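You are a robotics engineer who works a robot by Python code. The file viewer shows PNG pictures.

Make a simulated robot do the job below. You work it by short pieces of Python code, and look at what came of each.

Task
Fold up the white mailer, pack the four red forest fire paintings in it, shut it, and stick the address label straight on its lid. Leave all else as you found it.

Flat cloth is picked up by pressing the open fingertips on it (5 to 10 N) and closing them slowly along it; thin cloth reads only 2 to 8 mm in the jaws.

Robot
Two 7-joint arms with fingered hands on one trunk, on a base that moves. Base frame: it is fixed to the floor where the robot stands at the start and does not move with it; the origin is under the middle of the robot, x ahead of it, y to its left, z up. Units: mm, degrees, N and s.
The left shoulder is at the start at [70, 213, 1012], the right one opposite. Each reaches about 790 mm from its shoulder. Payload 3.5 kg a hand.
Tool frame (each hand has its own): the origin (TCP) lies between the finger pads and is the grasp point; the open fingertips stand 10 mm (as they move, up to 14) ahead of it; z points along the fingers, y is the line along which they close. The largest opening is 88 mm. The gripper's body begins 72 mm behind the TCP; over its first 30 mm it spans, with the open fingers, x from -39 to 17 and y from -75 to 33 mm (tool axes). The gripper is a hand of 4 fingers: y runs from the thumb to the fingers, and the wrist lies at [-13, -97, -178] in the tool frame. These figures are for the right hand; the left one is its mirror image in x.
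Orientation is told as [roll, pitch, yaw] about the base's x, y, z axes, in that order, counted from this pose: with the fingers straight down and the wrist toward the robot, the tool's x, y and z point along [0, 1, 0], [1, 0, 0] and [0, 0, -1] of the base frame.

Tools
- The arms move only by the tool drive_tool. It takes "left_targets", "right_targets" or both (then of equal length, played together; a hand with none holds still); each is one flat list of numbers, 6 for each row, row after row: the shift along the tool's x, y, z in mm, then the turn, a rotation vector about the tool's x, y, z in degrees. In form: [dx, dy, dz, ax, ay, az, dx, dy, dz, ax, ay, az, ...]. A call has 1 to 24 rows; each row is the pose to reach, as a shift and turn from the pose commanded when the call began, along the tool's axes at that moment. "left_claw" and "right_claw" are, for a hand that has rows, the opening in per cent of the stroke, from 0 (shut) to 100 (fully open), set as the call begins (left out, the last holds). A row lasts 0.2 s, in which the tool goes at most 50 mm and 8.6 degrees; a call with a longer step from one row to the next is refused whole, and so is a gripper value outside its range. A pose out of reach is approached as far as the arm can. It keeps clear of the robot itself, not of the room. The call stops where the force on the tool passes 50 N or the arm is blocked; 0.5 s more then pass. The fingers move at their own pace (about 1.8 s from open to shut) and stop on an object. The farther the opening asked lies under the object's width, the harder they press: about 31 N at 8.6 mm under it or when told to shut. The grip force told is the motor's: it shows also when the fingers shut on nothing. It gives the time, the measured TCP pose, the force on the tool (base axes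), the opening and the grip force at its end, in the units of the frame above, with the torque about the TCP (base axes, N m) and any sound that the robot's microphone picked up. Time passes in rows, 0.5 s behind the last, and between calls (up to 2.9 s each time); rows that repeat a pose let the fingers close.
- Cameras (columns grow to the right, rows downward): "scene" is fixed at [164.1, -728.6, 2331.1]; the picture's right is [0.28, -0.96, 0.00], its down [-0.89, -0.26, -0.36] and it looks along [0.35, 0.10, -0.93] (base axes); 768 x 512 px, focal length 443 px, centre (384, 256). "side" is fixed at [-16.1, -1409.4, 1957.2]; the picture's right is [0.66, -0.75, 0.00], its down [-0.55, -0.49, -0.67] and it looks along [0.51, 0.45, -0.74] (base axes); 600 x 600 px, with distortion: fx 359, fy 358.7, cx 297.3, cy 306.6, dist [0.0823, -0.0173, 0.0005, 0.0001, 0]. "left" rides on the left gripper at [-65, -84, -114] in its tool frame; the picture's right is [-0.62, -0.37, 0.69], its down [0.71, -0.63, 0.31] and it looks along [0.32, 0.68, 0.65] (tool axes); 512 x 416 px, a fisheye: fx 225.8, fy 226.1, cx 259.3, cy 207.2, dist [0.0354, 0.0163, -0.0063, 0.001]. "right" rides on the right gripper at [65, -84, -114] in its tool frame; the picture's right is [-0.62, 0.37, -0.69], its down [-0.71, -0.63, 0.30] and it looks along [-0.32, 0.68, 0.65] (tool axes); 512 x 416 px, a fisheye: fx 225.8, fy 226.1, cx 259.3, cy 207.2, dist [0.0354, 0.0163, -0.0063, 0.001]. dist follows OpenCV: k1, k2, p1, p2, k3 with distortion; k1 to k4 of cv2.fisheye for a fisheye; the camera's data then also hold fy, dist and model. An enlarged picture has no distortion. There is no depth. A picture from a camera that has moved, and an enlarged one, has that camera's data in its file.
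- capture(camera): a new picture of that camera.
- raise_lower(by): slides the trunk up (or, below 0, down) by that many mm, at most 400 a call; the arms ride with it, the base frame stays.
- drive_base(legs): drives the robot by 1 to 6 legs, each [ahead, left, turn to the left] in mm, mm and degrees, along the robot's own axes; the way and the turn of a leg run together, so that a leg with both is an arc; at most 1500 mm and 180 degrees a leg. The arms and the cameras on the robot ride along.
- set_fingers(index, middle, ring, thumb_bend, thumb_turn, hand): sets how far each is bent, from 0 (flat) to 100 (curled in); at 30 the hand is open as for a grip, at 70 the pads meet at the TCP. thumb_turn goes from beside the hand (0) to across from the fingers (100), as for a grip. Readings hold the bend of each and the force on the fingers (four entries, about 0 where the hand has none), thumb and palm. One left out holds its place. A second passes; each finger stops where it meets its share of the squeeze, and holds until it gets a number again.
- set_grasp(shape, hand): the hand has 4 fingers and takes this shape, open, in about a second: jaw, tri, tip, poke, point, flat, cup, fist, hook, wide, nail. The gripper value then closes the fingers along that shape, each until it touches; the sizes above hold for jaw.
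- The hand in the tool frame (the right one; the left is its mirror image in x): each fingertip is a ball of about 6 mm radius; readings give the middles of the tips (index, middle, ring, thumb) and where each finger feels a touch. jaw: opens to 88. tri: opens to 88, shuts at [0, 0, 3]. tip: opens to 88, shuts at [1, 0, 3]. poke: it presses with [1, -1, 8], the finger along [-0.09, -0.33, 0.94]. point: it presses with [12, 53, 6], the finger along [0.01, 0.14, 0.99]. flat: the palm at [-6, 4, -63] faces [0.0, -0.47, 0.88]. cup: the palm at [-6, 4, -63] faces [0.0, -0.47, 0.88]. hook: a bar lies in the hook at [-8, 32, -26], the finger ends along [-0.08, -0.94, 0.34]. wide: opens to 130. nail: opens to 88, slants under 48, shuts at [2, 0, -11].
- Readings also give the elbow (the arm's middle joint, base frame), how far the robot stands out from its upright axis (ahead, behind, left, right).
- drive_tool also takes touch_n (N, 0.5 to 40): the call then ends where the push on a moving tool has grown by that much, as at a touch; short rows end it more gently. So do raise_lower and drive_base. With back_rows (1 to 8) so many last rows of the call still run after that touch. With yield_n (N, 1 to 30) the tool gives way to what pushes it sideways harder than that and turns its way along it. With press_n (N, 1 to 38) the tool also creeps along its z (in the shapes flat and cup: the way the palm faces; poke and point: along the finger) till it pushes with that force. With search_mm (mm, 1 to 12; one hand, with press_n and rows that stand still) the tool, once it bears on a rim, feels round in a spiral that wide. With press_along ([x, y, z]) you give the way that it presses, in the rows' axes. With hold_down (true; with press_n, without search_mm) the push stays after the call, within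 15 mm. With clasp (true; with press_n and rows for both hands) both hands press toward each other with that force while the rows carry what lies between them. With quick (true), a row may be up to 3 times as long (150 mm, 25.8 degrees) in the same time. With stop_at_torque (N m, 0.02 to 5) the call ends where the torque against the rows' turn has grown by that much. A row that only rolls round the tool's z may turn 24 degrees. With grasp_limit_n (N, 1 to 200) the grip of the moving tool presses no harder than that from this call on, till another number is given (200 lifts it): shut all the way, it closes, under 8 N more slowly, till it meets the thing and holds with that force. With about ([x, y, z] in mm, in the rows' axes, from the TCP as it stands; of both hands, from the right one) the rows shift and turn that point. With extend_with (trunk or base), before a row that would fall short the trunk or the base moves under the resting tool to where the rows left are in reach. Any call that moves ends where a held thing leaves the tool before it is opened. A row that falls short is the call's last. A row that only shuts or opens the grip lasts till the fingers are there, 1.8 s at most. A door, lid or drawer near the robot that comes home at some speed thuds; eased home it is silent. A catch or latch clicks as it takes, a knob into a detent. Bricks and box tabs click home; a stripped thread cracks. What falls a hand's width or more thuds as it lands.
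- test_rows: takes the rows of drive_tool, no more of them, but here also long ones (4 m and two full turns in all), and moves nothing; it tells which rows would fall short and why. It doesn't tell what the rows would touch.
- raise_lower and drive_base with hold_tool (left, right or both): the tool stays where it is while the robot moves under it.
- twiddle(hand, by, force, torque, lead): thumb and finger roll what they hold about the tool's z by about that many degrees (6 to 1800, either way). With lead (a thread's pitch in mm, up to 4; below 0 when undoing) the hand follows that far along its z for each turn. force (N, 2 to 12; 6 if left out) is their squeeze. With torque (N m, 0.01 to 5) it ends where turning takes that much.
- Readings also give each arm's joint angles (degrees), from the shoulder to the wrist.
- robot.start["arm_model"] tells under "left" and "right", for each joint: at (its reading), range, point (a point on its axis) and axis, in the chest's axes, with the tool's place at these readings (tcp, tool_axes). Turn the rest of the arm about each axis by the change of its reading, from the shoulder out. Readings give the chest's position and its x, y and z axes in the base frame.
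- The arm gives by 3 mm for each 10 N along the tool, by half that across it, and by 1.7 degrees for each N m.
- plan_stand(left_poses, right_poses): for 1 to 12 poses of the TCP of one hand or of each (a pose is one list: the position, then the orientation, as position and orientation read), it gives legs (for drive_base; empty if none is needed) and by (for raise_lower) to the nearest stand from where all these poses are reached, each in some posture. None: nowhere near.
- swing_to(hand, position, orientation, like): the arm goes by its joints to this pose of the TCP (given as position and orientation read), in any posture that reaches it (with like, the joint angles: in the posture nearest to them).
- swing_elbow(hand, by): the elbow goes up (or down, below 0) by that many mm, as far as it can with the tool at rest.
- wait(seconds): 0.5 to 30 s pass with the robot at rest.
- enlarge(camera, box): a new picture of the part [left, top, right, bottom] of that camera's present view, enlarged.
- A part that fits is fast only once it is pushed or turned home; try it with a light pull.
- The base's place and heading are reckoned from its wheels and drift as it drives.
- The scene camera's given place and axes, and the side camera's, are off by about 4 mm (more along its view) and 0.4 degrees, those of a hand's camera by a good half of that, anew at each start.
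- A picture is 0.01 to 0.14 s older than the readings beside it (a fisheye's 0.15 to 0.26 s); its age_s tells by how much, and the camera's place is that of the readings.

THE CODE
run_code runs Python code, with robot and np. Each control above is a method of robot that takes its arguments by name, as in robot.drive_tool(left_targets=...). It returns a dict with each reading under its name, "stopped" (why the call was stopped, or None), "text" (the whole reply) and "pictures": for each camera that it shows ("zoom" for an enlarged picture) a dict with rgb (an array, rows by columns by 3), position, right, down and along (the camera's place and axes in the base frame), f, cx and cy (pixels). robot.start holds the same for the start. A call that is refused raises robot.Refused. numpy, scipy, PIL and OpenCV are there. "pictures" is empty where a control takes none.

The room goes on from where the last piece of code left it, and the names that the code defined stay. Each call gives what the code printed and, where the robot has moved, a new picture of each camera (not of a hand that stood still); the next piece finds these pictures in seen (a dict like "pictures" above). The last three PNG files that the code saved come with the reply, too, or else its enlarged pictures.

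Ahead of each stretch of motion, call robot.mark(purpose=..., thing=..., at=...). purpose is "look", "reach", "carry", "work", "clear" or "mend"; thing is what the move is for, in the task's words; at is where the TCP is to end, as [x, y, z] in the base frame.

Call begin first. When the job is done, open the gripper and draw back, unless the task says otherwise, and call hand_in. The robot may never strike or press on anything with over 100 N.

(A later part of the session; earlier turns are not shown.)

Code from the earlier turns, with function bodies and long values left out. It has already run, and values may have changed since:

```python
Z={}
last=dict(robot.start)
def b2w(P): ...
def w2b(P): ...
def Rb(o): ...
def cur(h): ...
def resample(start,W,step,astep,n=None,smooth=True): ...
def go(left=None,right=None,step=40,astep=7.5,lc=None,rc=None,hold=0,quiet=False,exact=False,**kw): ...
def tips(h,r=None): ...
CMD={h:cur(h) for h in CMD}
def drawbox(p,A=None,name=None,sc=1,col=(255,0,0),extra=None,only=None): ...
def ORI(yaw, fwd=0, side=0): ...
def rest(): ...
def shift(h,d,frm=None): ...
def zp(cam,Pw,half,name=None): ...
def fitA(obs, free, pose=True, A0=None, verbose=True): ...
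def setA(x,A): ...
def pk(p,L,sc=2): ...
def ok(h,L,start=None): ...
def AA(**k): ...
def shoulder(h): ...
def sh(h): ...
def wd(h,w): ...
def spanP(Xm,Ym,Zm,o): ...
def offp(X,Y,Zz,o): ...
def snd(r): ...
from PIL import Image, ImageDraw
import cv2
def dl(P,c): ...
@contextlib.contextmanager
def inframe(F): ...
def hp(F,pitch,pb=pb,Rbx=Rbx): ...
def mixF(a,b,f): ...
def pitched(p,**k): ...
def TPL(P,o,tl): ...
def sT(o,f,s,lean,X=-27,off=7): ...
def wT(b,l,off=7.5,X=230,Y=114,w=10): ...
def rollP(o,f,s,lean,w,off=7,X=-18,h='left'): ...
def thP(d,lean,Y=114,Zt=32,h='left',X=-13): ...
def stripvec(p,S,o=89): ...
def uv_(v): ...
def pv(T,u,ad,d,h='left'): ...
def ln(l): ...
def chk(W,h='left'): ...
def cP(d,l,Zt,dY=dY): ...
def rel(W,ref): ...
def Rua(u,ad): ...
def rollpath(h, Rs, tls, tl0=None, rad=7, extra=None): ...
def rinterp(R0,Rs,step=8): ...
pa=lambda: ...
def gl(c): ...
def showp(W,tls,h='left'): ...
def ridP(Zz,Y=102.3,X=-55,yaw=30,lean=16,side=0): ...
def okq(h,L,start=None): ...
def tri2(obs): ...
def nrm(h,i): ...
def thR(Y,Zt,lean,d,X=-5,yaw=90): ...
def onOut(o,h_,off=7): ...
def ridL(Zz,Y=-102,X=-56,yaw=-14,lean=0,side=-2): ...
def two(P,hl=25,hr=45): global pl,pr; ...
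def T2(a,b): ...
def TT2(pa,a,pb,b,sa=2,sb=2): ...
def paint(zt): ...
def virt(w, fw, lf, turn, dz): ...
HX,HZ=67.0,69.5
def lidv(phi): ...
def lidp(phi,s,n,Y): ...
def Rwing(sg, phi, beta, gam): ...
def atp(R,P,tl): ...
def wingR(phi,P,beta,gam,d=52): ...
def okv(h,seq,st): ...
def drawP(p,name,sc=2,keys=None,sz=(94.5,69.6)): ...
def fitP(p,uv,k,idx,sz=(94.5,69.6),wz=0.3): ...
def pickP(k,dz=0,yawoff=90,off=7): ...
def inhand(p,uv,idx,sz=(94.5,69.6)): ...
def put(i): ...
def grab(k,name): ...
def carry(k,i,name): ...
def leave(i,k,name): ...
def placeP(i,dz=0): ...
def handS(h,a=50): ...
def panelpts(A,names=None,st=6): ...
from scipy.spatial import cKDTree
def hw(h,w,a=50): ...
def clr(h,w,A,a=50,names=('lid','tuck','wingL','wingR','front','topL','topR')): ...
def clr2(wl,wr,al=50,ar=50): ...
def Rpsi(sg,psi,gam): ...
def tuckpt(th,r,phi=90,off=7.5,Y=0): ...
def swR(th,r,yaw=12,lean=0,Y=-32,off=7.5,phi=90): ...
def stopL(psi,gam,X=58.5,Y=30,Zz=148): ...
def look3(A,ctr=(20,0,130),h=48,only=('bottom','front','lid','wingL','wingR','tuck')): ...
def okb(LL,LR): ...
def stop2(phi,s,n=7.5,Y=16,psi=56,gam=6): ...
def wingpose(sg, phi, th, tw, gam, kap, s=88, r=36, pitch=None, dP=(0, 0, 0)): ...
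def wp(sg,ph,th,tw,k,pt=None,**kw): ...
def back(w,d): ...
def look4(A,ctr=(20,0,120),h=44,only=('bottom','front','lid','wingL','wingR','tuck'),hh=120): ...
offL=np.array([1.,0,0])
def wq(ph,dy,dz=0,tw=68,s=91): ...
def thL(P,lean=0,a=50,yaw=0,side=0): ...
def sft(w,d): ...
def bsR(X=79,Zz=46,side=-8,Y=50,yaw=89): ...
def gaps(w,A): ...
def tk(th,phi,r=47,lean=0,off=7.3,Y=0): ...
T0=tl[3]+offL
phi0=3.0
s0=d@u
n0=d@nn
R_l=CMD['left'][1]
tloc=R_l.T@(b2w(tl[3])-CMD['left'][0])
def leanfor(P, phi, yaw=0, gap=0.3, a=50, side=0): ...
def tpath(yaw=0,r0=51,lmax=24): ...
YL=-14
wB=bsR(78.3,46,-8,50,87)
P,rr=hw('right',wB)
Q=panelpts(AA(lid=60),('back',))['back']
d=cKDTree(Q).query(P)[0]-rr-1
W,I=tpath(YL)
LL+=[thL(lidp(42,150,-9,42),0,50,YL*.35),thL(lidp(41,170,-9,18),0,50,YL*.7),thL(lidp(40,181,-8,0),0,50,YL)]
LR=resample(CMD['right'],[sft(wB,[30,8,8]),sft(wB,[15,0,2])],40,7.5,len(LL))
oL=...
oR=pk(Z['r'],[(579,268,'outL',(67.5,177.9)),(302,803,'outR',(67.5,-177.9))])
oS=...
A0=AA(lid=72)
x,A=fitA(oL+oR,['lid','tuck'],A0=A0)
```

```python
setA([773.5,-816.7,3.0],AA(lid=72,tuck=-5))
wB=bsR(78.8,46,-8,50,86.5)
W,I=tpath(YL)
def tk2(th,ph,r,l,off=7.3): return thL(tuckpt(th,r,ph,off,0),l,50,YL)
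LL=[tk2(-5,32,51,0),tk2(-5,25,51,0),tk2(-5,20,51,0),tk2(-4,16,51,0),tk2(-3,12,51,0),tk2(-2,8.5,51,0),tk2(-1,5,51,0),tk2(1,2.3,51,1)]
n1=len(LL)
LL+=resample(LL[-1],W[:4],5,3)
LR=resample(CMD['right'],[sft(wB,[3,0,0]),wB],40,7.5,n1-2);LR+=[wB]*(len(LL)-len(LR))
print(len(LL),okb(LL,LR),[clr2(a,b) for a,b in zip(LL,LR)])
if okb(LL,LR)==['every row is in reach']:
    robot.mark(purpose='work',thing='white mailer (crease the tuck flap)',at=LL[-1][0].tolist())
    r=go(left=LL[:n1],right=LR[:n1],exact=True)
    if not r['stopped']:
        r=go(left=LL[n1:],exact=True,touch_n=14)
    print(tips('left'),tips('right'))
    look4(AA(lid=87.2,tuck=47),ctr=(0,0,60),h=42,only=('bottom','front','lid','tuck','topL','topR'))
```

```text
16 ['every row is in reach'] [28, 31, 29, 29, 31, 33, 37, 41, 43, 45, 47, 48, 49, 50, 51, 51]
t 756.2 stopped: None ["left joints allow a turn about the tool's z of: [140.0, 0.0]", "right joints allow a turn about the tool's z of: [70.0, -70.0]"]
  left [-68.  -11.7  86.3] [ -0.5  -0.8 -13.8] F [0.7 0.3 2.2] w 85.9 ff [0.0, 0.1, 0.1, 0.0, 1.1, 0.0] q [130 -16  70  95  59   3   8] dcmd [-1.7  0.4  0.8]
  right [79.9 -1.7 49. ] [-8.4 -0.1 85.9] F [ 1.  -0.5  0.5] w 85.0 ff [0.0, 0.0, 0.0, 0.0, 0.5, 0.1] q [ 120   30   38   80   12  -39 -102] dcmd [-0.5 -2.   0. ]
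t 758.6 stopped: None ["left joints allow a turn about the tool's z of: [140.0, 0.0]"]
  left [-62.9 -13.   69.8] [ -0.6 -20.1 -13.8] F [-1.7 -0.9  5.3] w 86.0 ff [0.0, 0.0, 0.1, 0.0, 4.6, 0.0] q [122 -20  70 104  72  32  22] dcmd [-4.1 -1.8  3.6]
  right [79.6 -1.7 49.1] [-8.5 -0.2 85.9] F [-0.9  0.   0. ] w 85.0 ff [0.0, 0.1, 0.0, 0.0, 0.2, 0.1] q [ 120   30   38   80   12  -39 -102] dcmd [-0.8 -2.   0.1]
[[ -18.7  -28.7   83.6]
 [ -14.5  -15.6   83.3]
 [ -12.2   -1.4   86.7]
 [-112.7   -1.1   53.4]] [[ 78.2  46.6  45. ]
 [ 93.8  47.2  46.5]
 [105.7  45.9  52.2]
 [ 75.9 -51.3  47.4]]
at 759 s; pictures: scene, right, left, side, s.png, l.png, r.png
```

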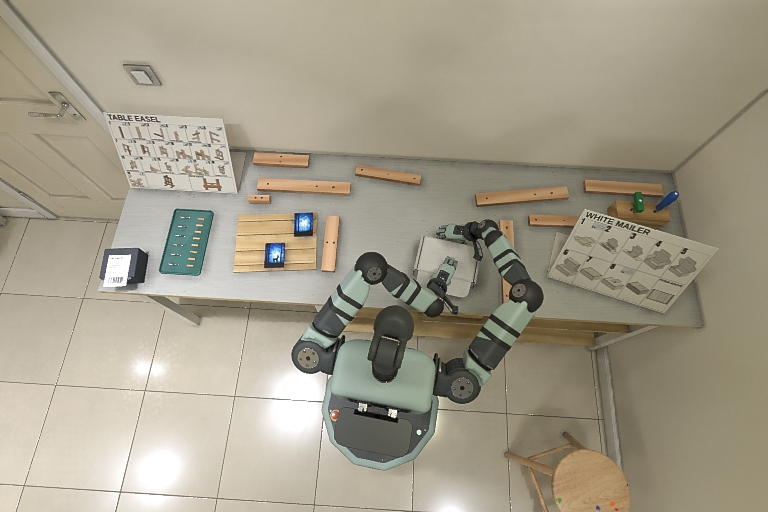

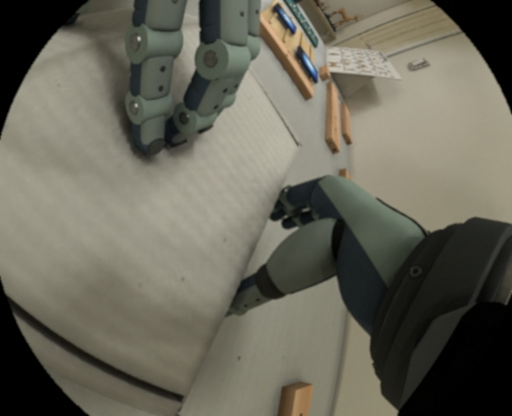

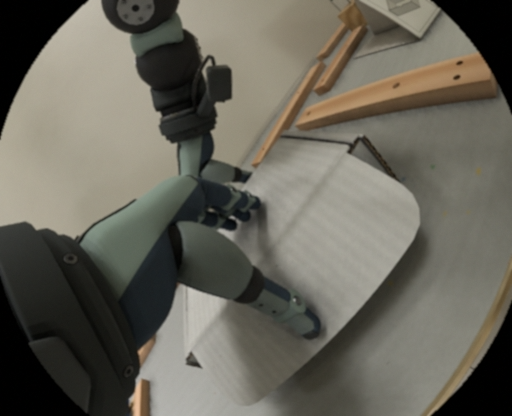

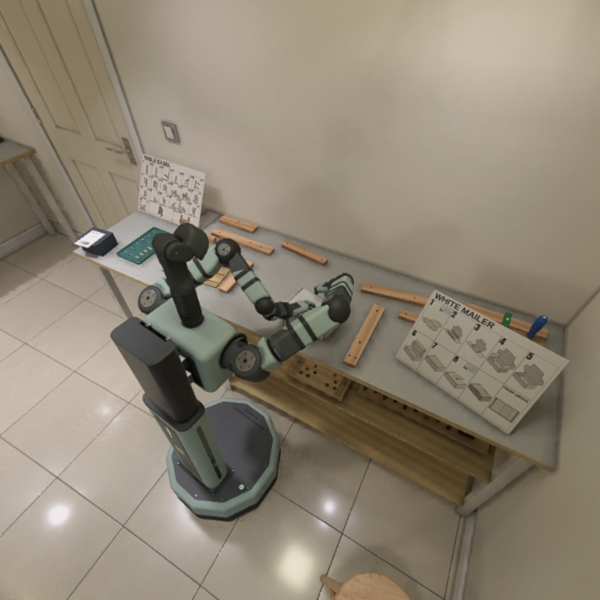

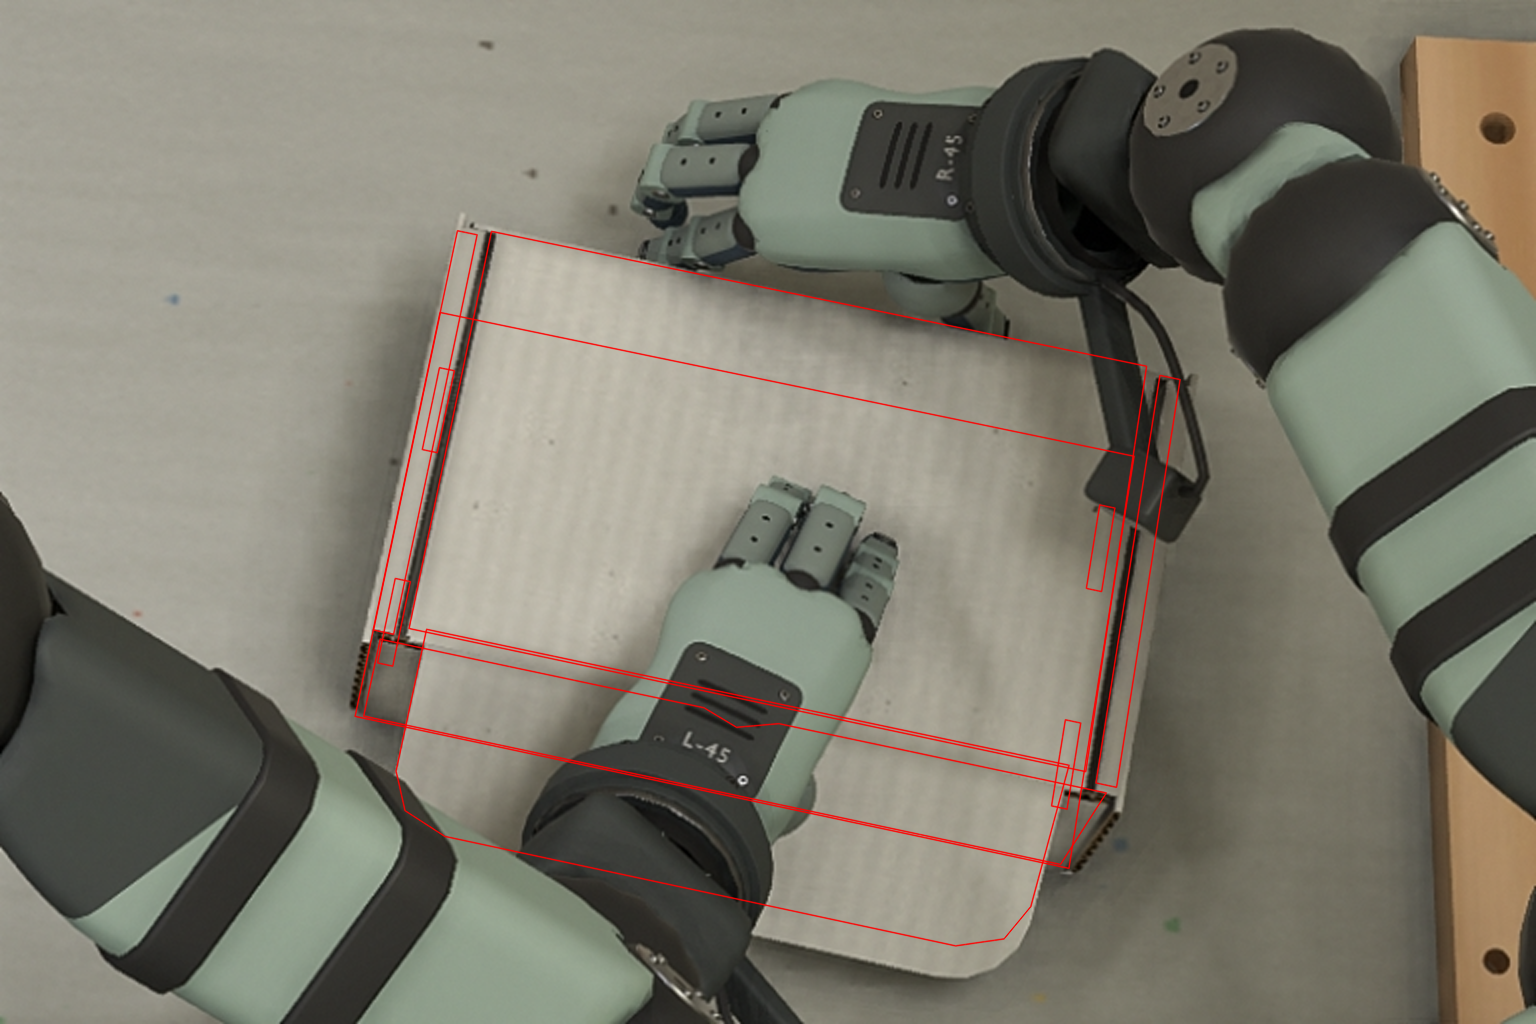

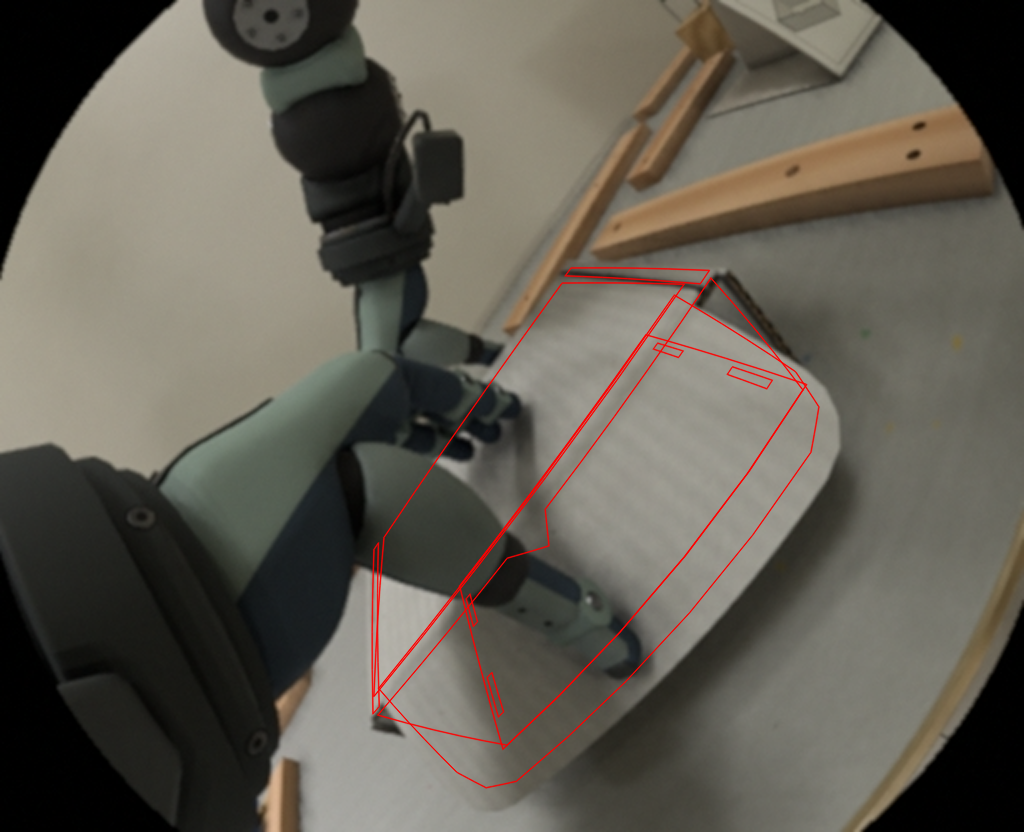

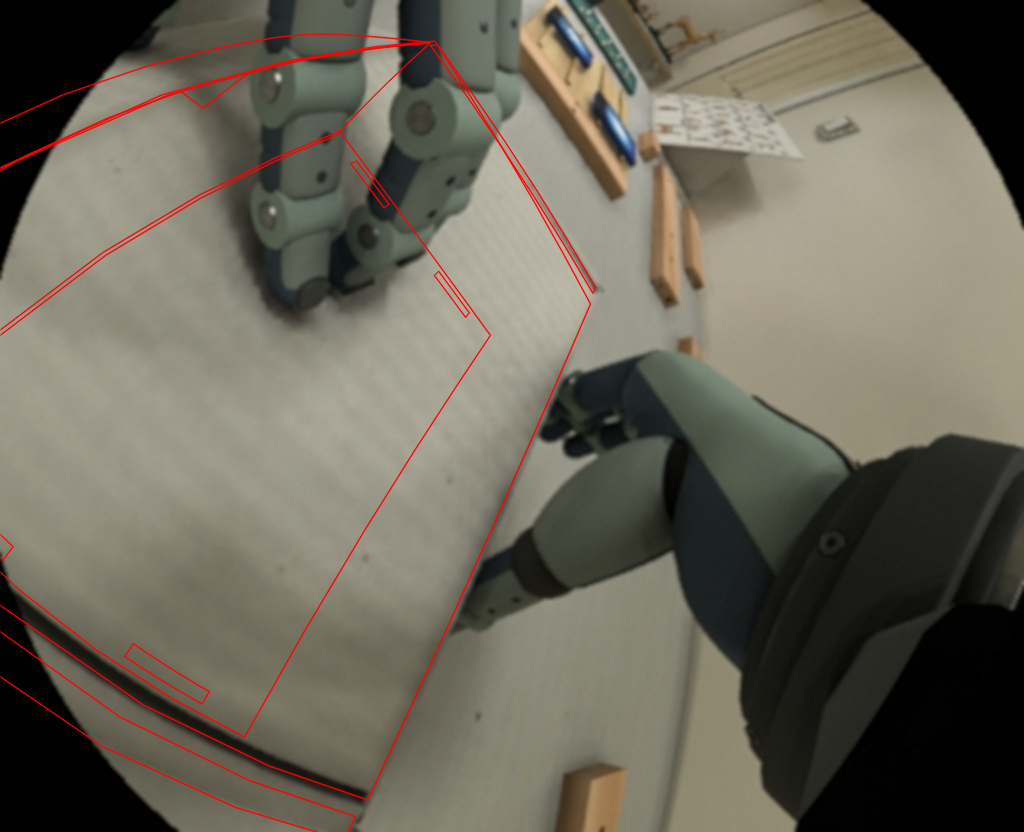

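```python
print(last['left_fingertips'],{k:v for k,v in last.items() if k.startswith('left') and 'bend' in k or 'touch' in k})
oL=pk(Z['l'],[(497,809,'tuck',(328.8,74.9)),(836,465,'tuck',(328.8,-74.9)),(727,271,'outR',(-67.5,-177.9)),(372,727,'outL',(-67.5,177.9))])
oR=pk(Z['r'],[(603,288,'outL',(67.5,177.9))])
oS=pk(Z['s'],[(461,214,'outL',(67.5,177.9)),(1121,797,'outR',(-67.5,-177.9)),(364,640,'outL',(-67.5,177.9)),(1197,376,'outR',(67.5,-177.9)),(962,978,'tuck',(328.8,-74.9))])
A0=AA(lid=88,tuck=35)
fitA(oL,['tuck'],A0=A0);fitA(oS,['tuck'],A0=A0);fitA(oL+oR+oS,['tuck','pitch'],A0=A0)
Z['d']=zp('side',b2w((0,0,50)),45);drawbox(Z['d'],A0,'d.png',2,only=('front','lid','tuck','outR'))
```

```text
[[-4.7, 48.5, 3.1], [9.1, 49.3, 3.6], [23.4, 49.4, -0.1], [-0.3, -53.8, -2.2]] {'left_bend': [30.0, 30.0, 30.0, 1.0, 97.0], 'left_touch': [None, None, None, [0.6, -52.8, 2.9]], 'right_touch': [None, None, None, [9.4, -41.6, -23.3]]}
pose [ 768.4 -817.7    1.5] angles {'tuck': 32.7} 
res [ 0.8  1.   0.3 -0.2 -0.4  0.9 -0.5 -1.6]
pose [ 773.3 -818.     2.5] angles {'tuck': 17.2} 
res [ 2.5  1.3 -2.2  1.1  3.8 -0.4 -3.8 -1.4 -0.  -0.3]
pose [ 773.2 -817.1    2.6] angles {'tuck': 28.0, 'pitch': -1.4} 
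res [ 0.5  0.2 -1.3 -3.5 -2.3  1.3  1.5 -2.5 -0.8  1.2  1.3  2.2 -3.7  3.   2.4  1.7 -4.7 -0.6 -2.8  0.4]
at 759 s; pictures: d.png
```

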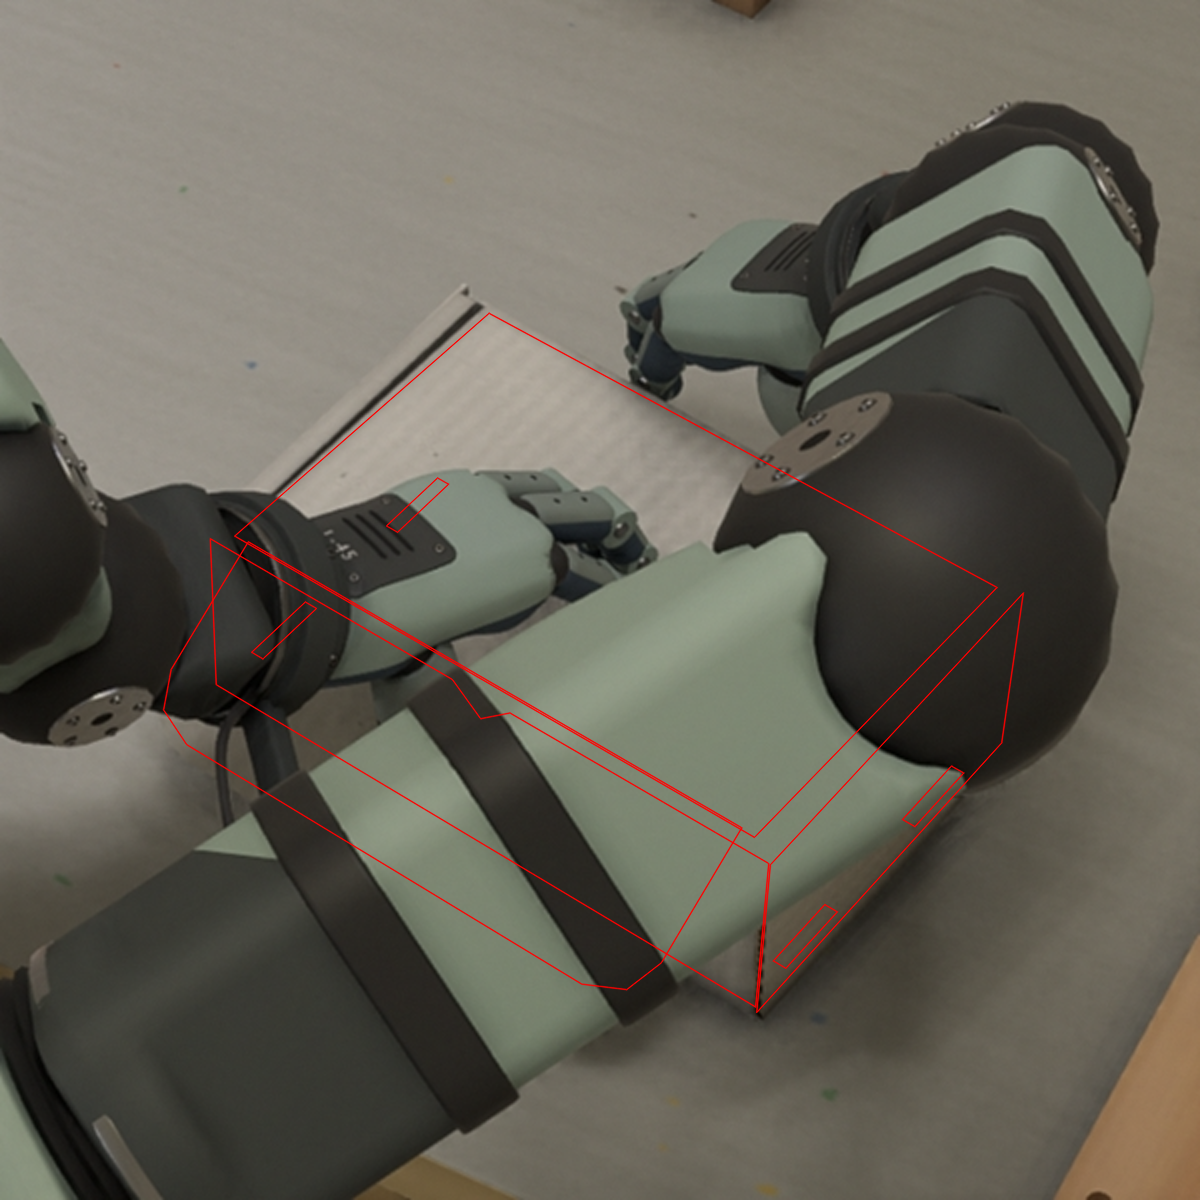

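```python
setA([772.3,-817.4,2.1],AA(lid=88,tuck=33))
def tkm(th,ph,r,l,off=7.3,extra=(0,0,0)):
    # commanded pose that puts the thumb, as now deflected, on the tuck
    tloc=np.array(last['left_fingertips'][3]);pc,Rc=cur('left');dp=CMD['left'][0]-pc
    R=Rb(ORI(YL,l,0));p,_=atp(R,tuckpt(th,r,ph,off,0)-offL+extra,tloc)
    return p+dp,R
def state():
    T=tips('left')+offL;print('thumb',T[3].round(1),'fing',T[:3,[0,2]].round(1).tolist(),'tloc',last['left_fingertips'][3],'touch',last['left_touch'],'Rtouch',last['right_touch'])
state()
S=[(42,2.4,49.3,21.5),(52,3.2,48.4,23),(60,4.2,47.6,24.5),(67,5.6,47,25),(74,7.8,46.4,25),(79,10.5,46,25)]
LL=[tkm(*s) for s in S]
dp=CMD['left'][0]-cur('left')[0]
for s,w in zip(S,LL):
    F=w2b(w[0]-dp+np.array(last['left_fingertips'])@w[1].T)+offL;u,nn=lidv(s[1])
    print(s,F[3].round(1),'finger gap',((-((F[:3]-[HX,0,HZ])@nn))-7.3).round(1))
if ok('left',LL):
    r=go(left=LL,exact=True,touch_n=12);state()
    look4(AA(lid=79.5,tuck=79),ctr=(0,0,60),h=42,only=('bottom','front','lid','tuck','topL','topR'))
```

```text
thumb [-110.5   -2.2   53.4] fing [[-16.1, 83.6], [-12.0, 83.3], [-9.9, 86.7]] tloc [-0.3, -53.8, -2.2] touch [None, None, None, [0.6, -52.8, 2.9]] Rtouch [None, None, None, [9.4, -41.6, -23.3]]
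(42, 2.4, 49.3, 21.5) [-105.6    0.    49.1] finger gap [1.6 1.6 5.1]
(52, 3.2, 48.4, 23) [-100.3   -0.    45.2] finger gap [-0.8 -0.7  2.9]
(60, 4.2, 47.6, 24.5) [-95.5  -0.   43.8] finger gap [-0.7 -0.5  3.1]
(67, 5.6, 47, 25) [-91.4  -0.   44.4] finger gap [-0.6 -0.3  3.3]
(74, 7.8, 46.4, 25) [-87.3   0.   47.6] finger gap [0.5 1.  4.6]
(79, 10.5, 46, 25) [-84.6  -0.   53.1] finger gap [3.3 4.  7.7]
t 760.7 stopped: None ["left joints allow a turn about the tool's z of: [140.0, 0.0]"]
  left [-37.8 -11.7  69.3] [ -0.5 -24.1 -13.7] F [-8.3  0.9  2.7] w 81.3 ff [0.1, 0.1, 0.0, 0.0, 7.5, 0.0] q [118 -18  70 102  72  39  18] dcmd [-4.6 -1.9 -0.9]
  right [82.6  0.3 49.1] [-8.4 -0.1 87.1] F [7.1 0.3 0.2] w 83.3 ff [3.8, 0.0, 0.0, 0.0, 3.5, 0.0] q [ 120   30   38   79   12  -40 -102] dcmd [ 1.  -2.   0.1]
thumb [-89.2   3.7  48.5] fing [[6.4, 86.3], [10.6, 86.1], [12.6, 89.4]] tloc [2.5, -58.4, -3.3] touch [None, None, None, [4.0, -56.0, 0.9]] Rtouch [[11.0, 38.4, -25.3], None, None, [6.9, -42.3, -25.3]]
at 761 s; pictures: scene, left, side, s.png, l.png, r.png
```

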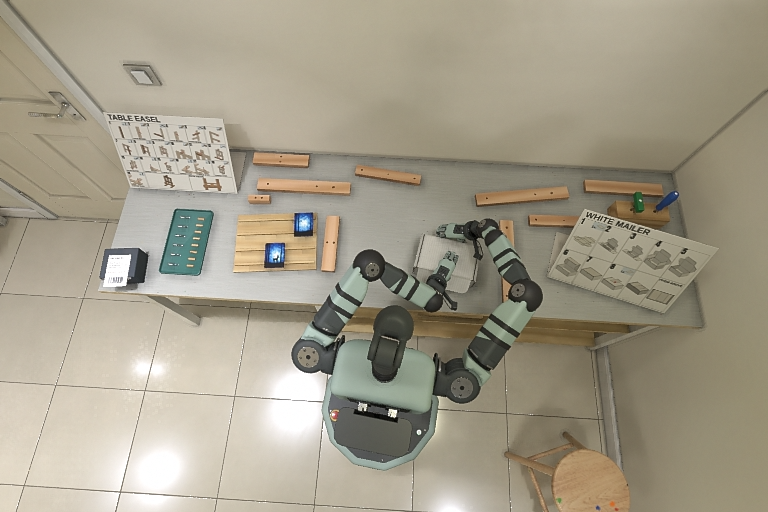

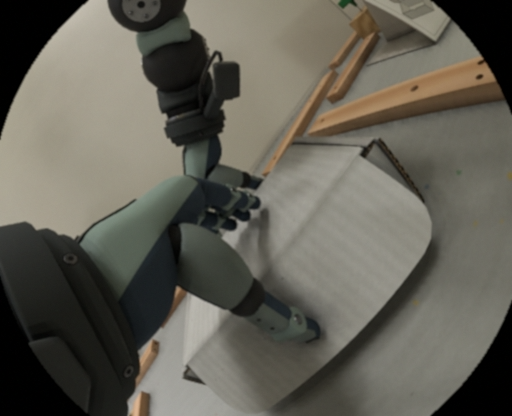

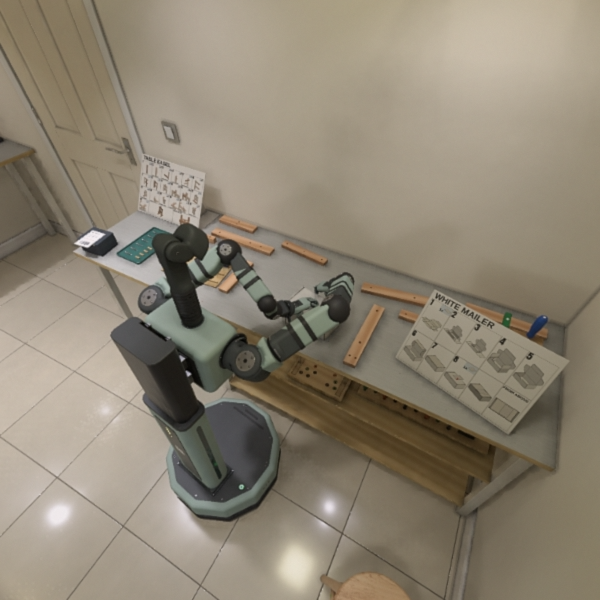

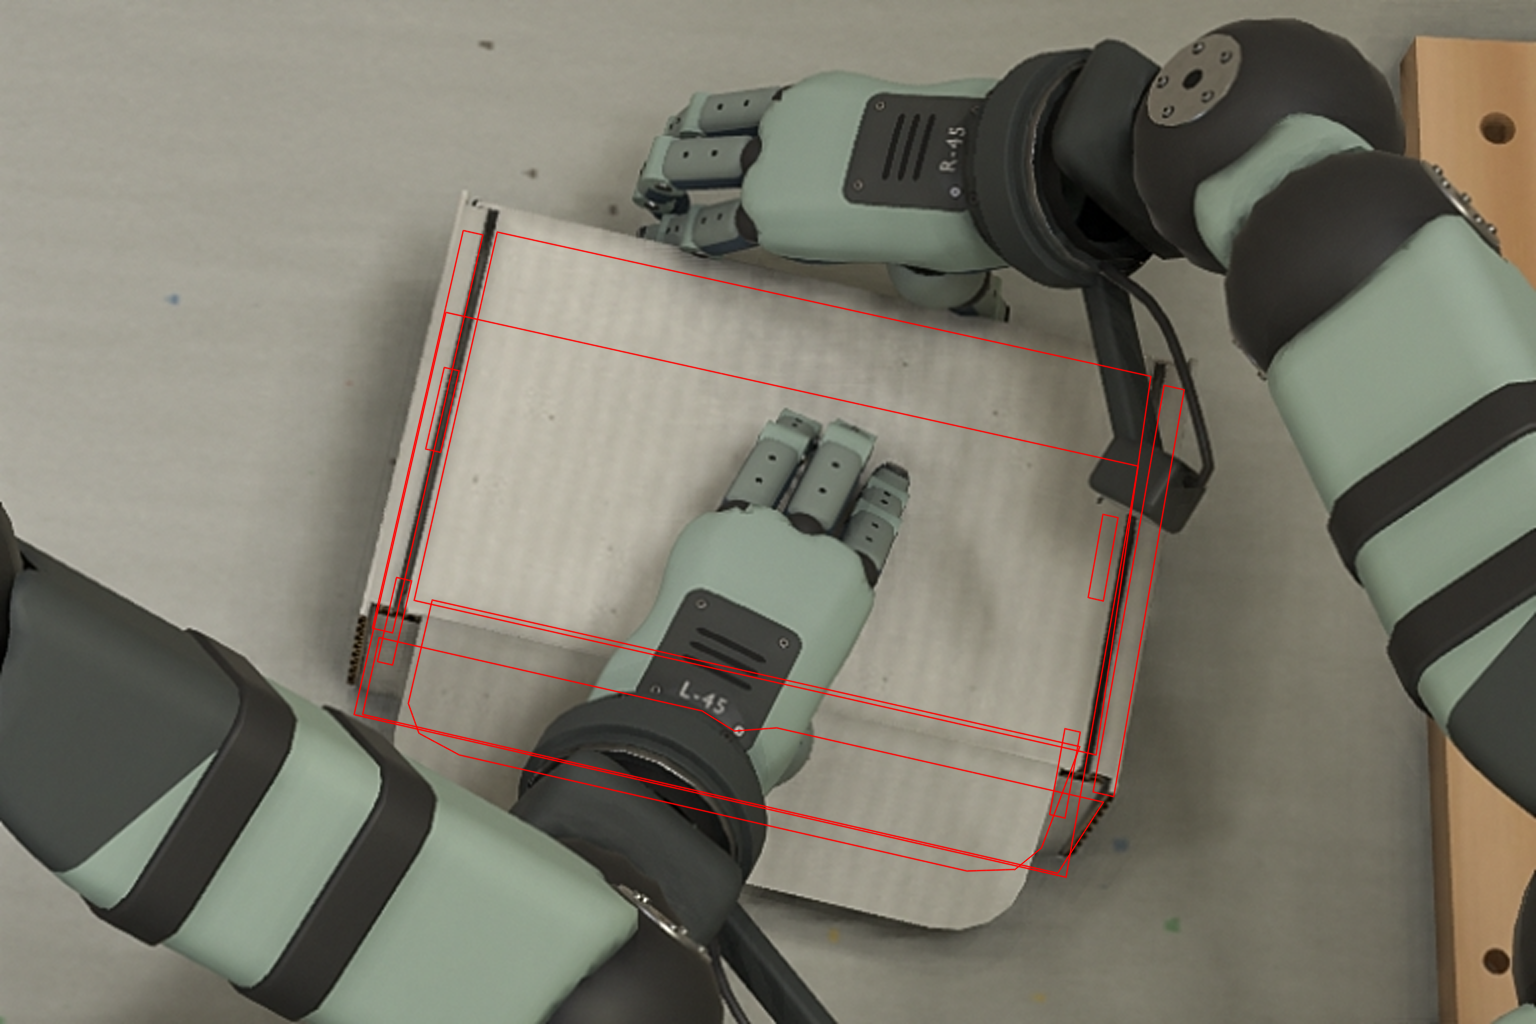

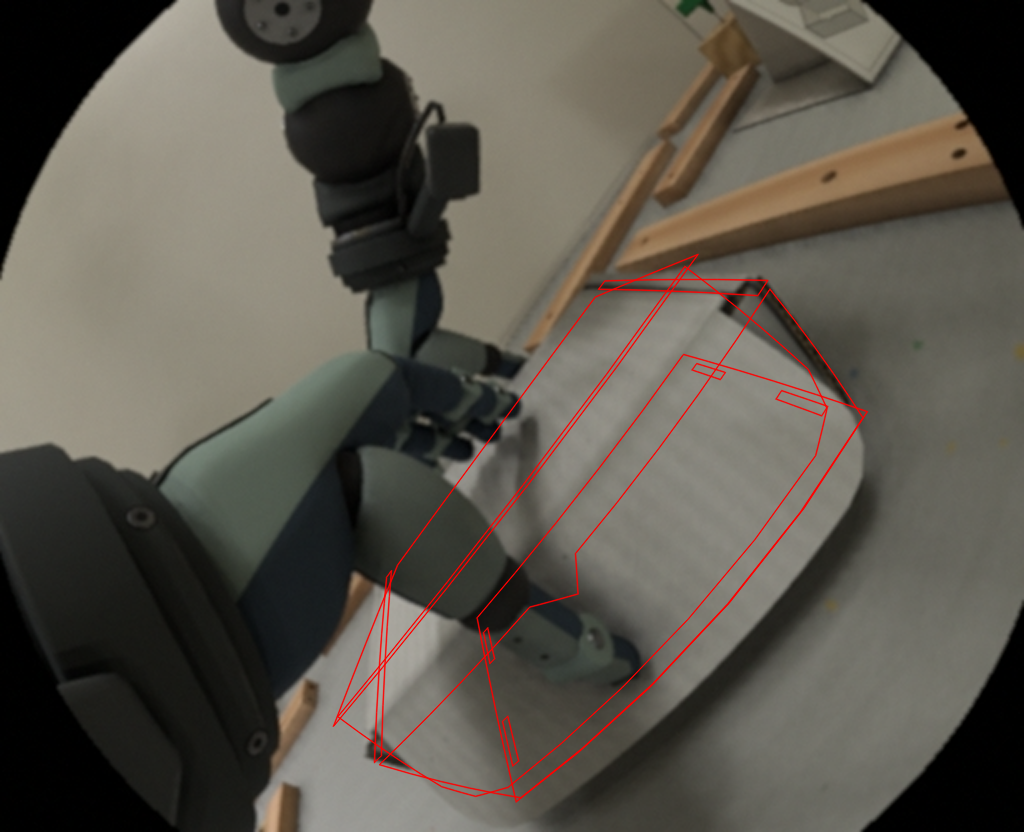

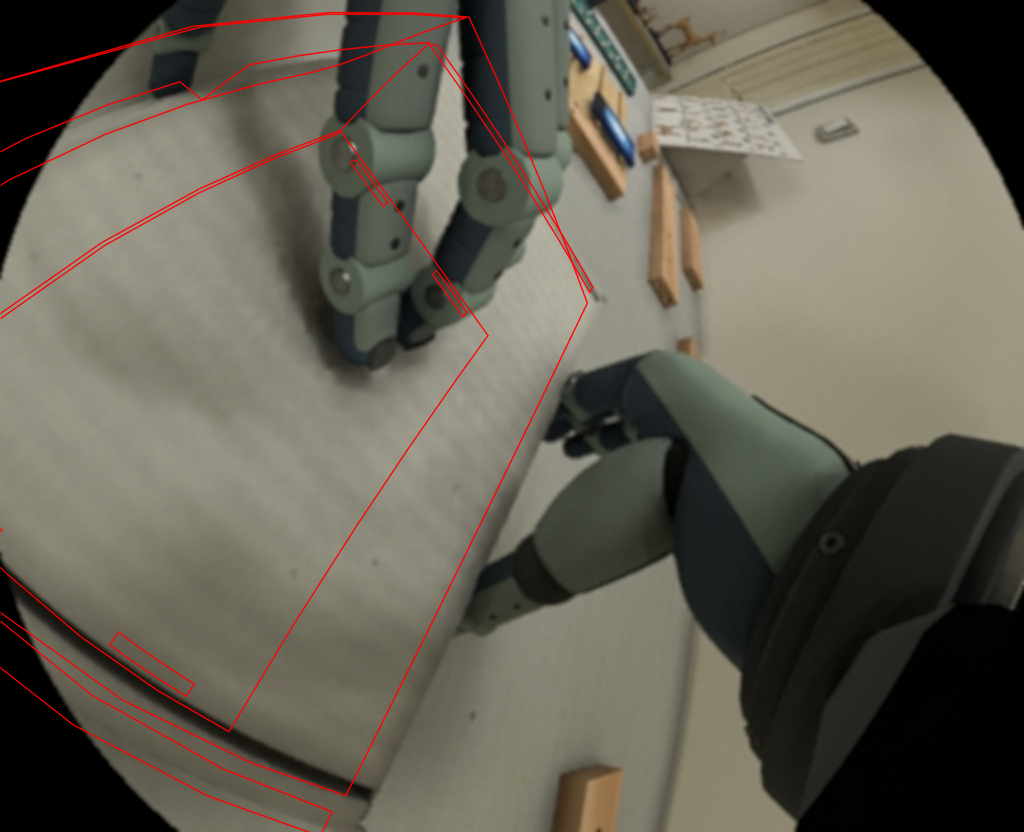

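```python
oL=pk(Z['l'],[(516,825,'tuck',(328.8,74.9)),(858,493,'tuck',(328.8,-74.9)),(762,275,'outR',(-67.5,-177.9)),(364,755,'outL',(-67.5,177.9)),(853,410,'outR',(-67.5,-107.5))])
oR=pk(Z['r'],[(607,298,'outL',(67.5,177.9)),(368,831,'outR',(67.5,-177.9))])
oS=pk(Z['s'],[(464,190,'outL',(67.5,177.9)),(1117,778,'outR',(-67.5,-177.9)),(362,614,'outL',(-67.5,177.9)),(1197,357,'outR',(67.5,-177.9)),(955,930,'tuck',(328.8,-74.9)),(350,686,'outL',(-67.5,107.5)),(1066,858,'outR',(-67.5,-107.5))])
A0=AA(lid=87,tuck=50)
fitA(oL,['tuck'],A0=A0);fitA(oS,['tuck'],A0=A0);fitA(oR,[],A0=A0);x,A=fitA(oL+oR+oS,['tuck','pitch'],A0=A0)
Z['d']=zp('side',b2w((0,0,50)),45)
Image.fromarray(cv2.resize(Z['l']['rgb'].astype(np.uint8)[110:240,320:450],None,fx=7,fy=7,interpolation=cv2.INTER_CUBIC)).save('c.png')
print(last['left_bend'],last['right_fingertips'],last['left_torque'] if 'left_torque' in last else [k for k in last if 'torq' in k])
```

```text
pose [ 779.1 -816.3    1.3] angles {'tuck': 49.4} 
res [ 2.2  0.7  0.5 -0.6 -1.7  3.   3.2 -1.4  0.5  2.1]
pose [ 780.2 -816.8    1.8] angles {'tuck': 45.3} 
res [ 3.2  1.1 -1.9  0.8  4.3 -0.9 -3.  -0.9 -0.9  0.   3.   1.4 -0.9 -1. ]
pose [ 778.4 -813.8    2.4] angles {} 
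res [-1.3  0.6  0.1 -0.4]
pose [ 778.6 -815.5    2.1] angles {'tuck': 48.2, 'pitch': 0.7} 
res [ 1.1  2.3  0.1 -2.2 -3.4  2.4  2.4 -0.6 -0.6  1.3 -1.7  3.1 -1.1  1.4  1.2  2.2 -2.8  0.6  3.1 -0.3 -4.9 -0.7 -1.7 -1.2  1.7  2.8 -1.9 -0.5]
[30.0, 30.0, 30.0, 7.0, 98.0] [[4.3, 50.4, 2.3], [-10.1, 49.7, 4.3], [-22.8, 49.3, 0.5], [-1.9, -49.0, 1.7]] [-0.01, 0.29, 0.05]
at 761 s; pictures: c.png
```

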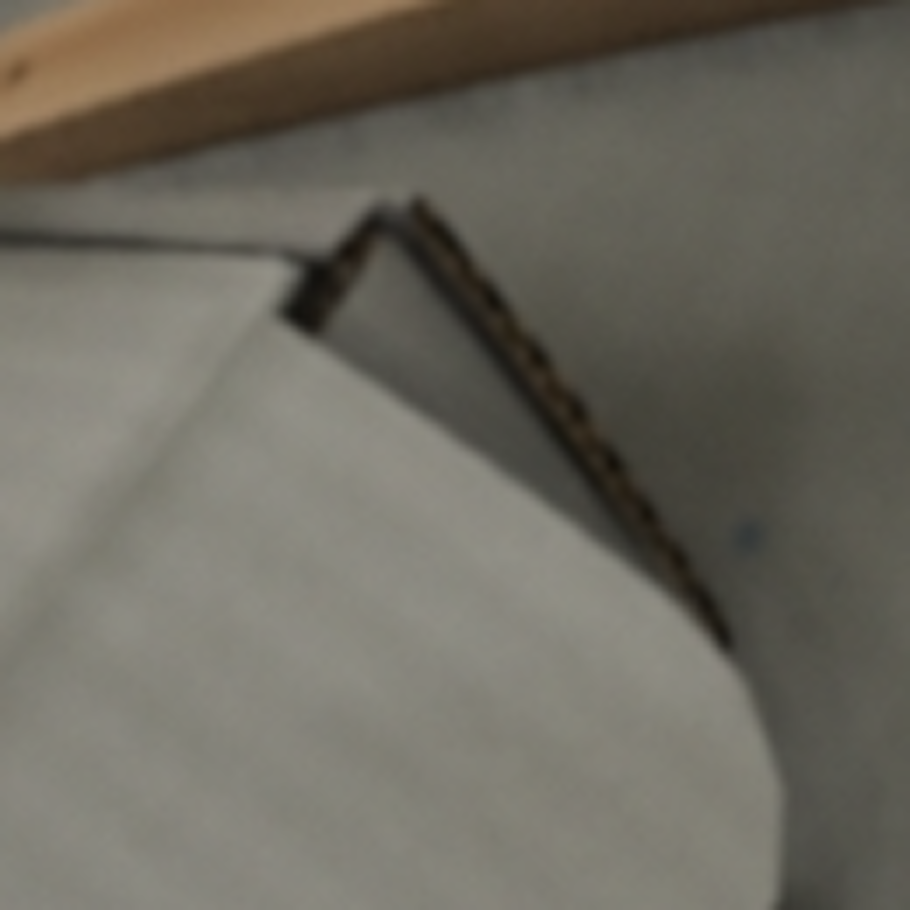

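```python
setA([779.0,-816.0,1.9],AA(lid=87.3,tuck=49));state()
LL=[shift('left',d) for d in ([2,-0.3,-0.3],[4,-0.6,-0.3],[6.5,-1,0.2],[9,-1.3,1.2],[11.5,-1.6,2.8])]
if ok('left',LL):
    r=go(left=LL,exact=True,touch_n=7,grasp_limit_n=25);state()
    look4(AA(lid=84.6,tuck=67),ctr=(0,0,60),h=42,only=('bottom','front','lid','tuck','topL','topR'))
```

```text
thumb [-96.    2.2  48.5] fing [[-0.3, 86.3], [3.9, 86.1], [5.9, 89.4]] tloc [2.5, -58.4, -3.3] touch [None, None, None, [4.0, -56.0, 0.9]] Rtouch [[11.0, 38.4, -25.3], None, None, [6.9, -42.3, -25.3]]
t 762.5 stopped: stopped in row 5 (left hand): the force on the tool changed by as much as was asked; the commanded pose now lies on the row's line, as far along as the tool got ["left joints allow a turn about the tool's z of: [140.0, 0.0]", "stopped in row 5 (left hand): the force on the tool changed by as much as was asked; the commanded pose now lies on the row's line, as far along as the tool got"]
  left [-43.2 -13.   69.2] [ -0.2 -23.5 -13.8] F [-11.4   1.8   3.2] w 85.6 ff [0.0, 0.1, 0.0, 0.2, 11.3, 0.1] q [118 -18  70 101  71  38  16] dcmd [0. 0. 0.]
  right [79.3 -1.4 51.9] [-8.5 -0.1 87.5] F [ 8.6 -1.   1. ] w 86.8 ff [3.3, 0.0, 0.0, 0.1, 5.4, 0.0] q [ 119   29   38   78   12  -41 -102] dcmd [ 4.4 -2.8  2.9]
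thumb [-87.5  -2.3  47.4] fing [[1.1, 85.7], [5.3, 85.6], [7.4, 88.9]] tloc [-0.4, -51.4, 1.4] touch [None, None, None, [1.5, -49.4, 4.4]] Rtouch [[11.7, 40.3, -25.4], None, None, [7.6, -42.8, -24.5]]
at 763 s; pictures: scene, right, side, s.png, l.png, r.png
```

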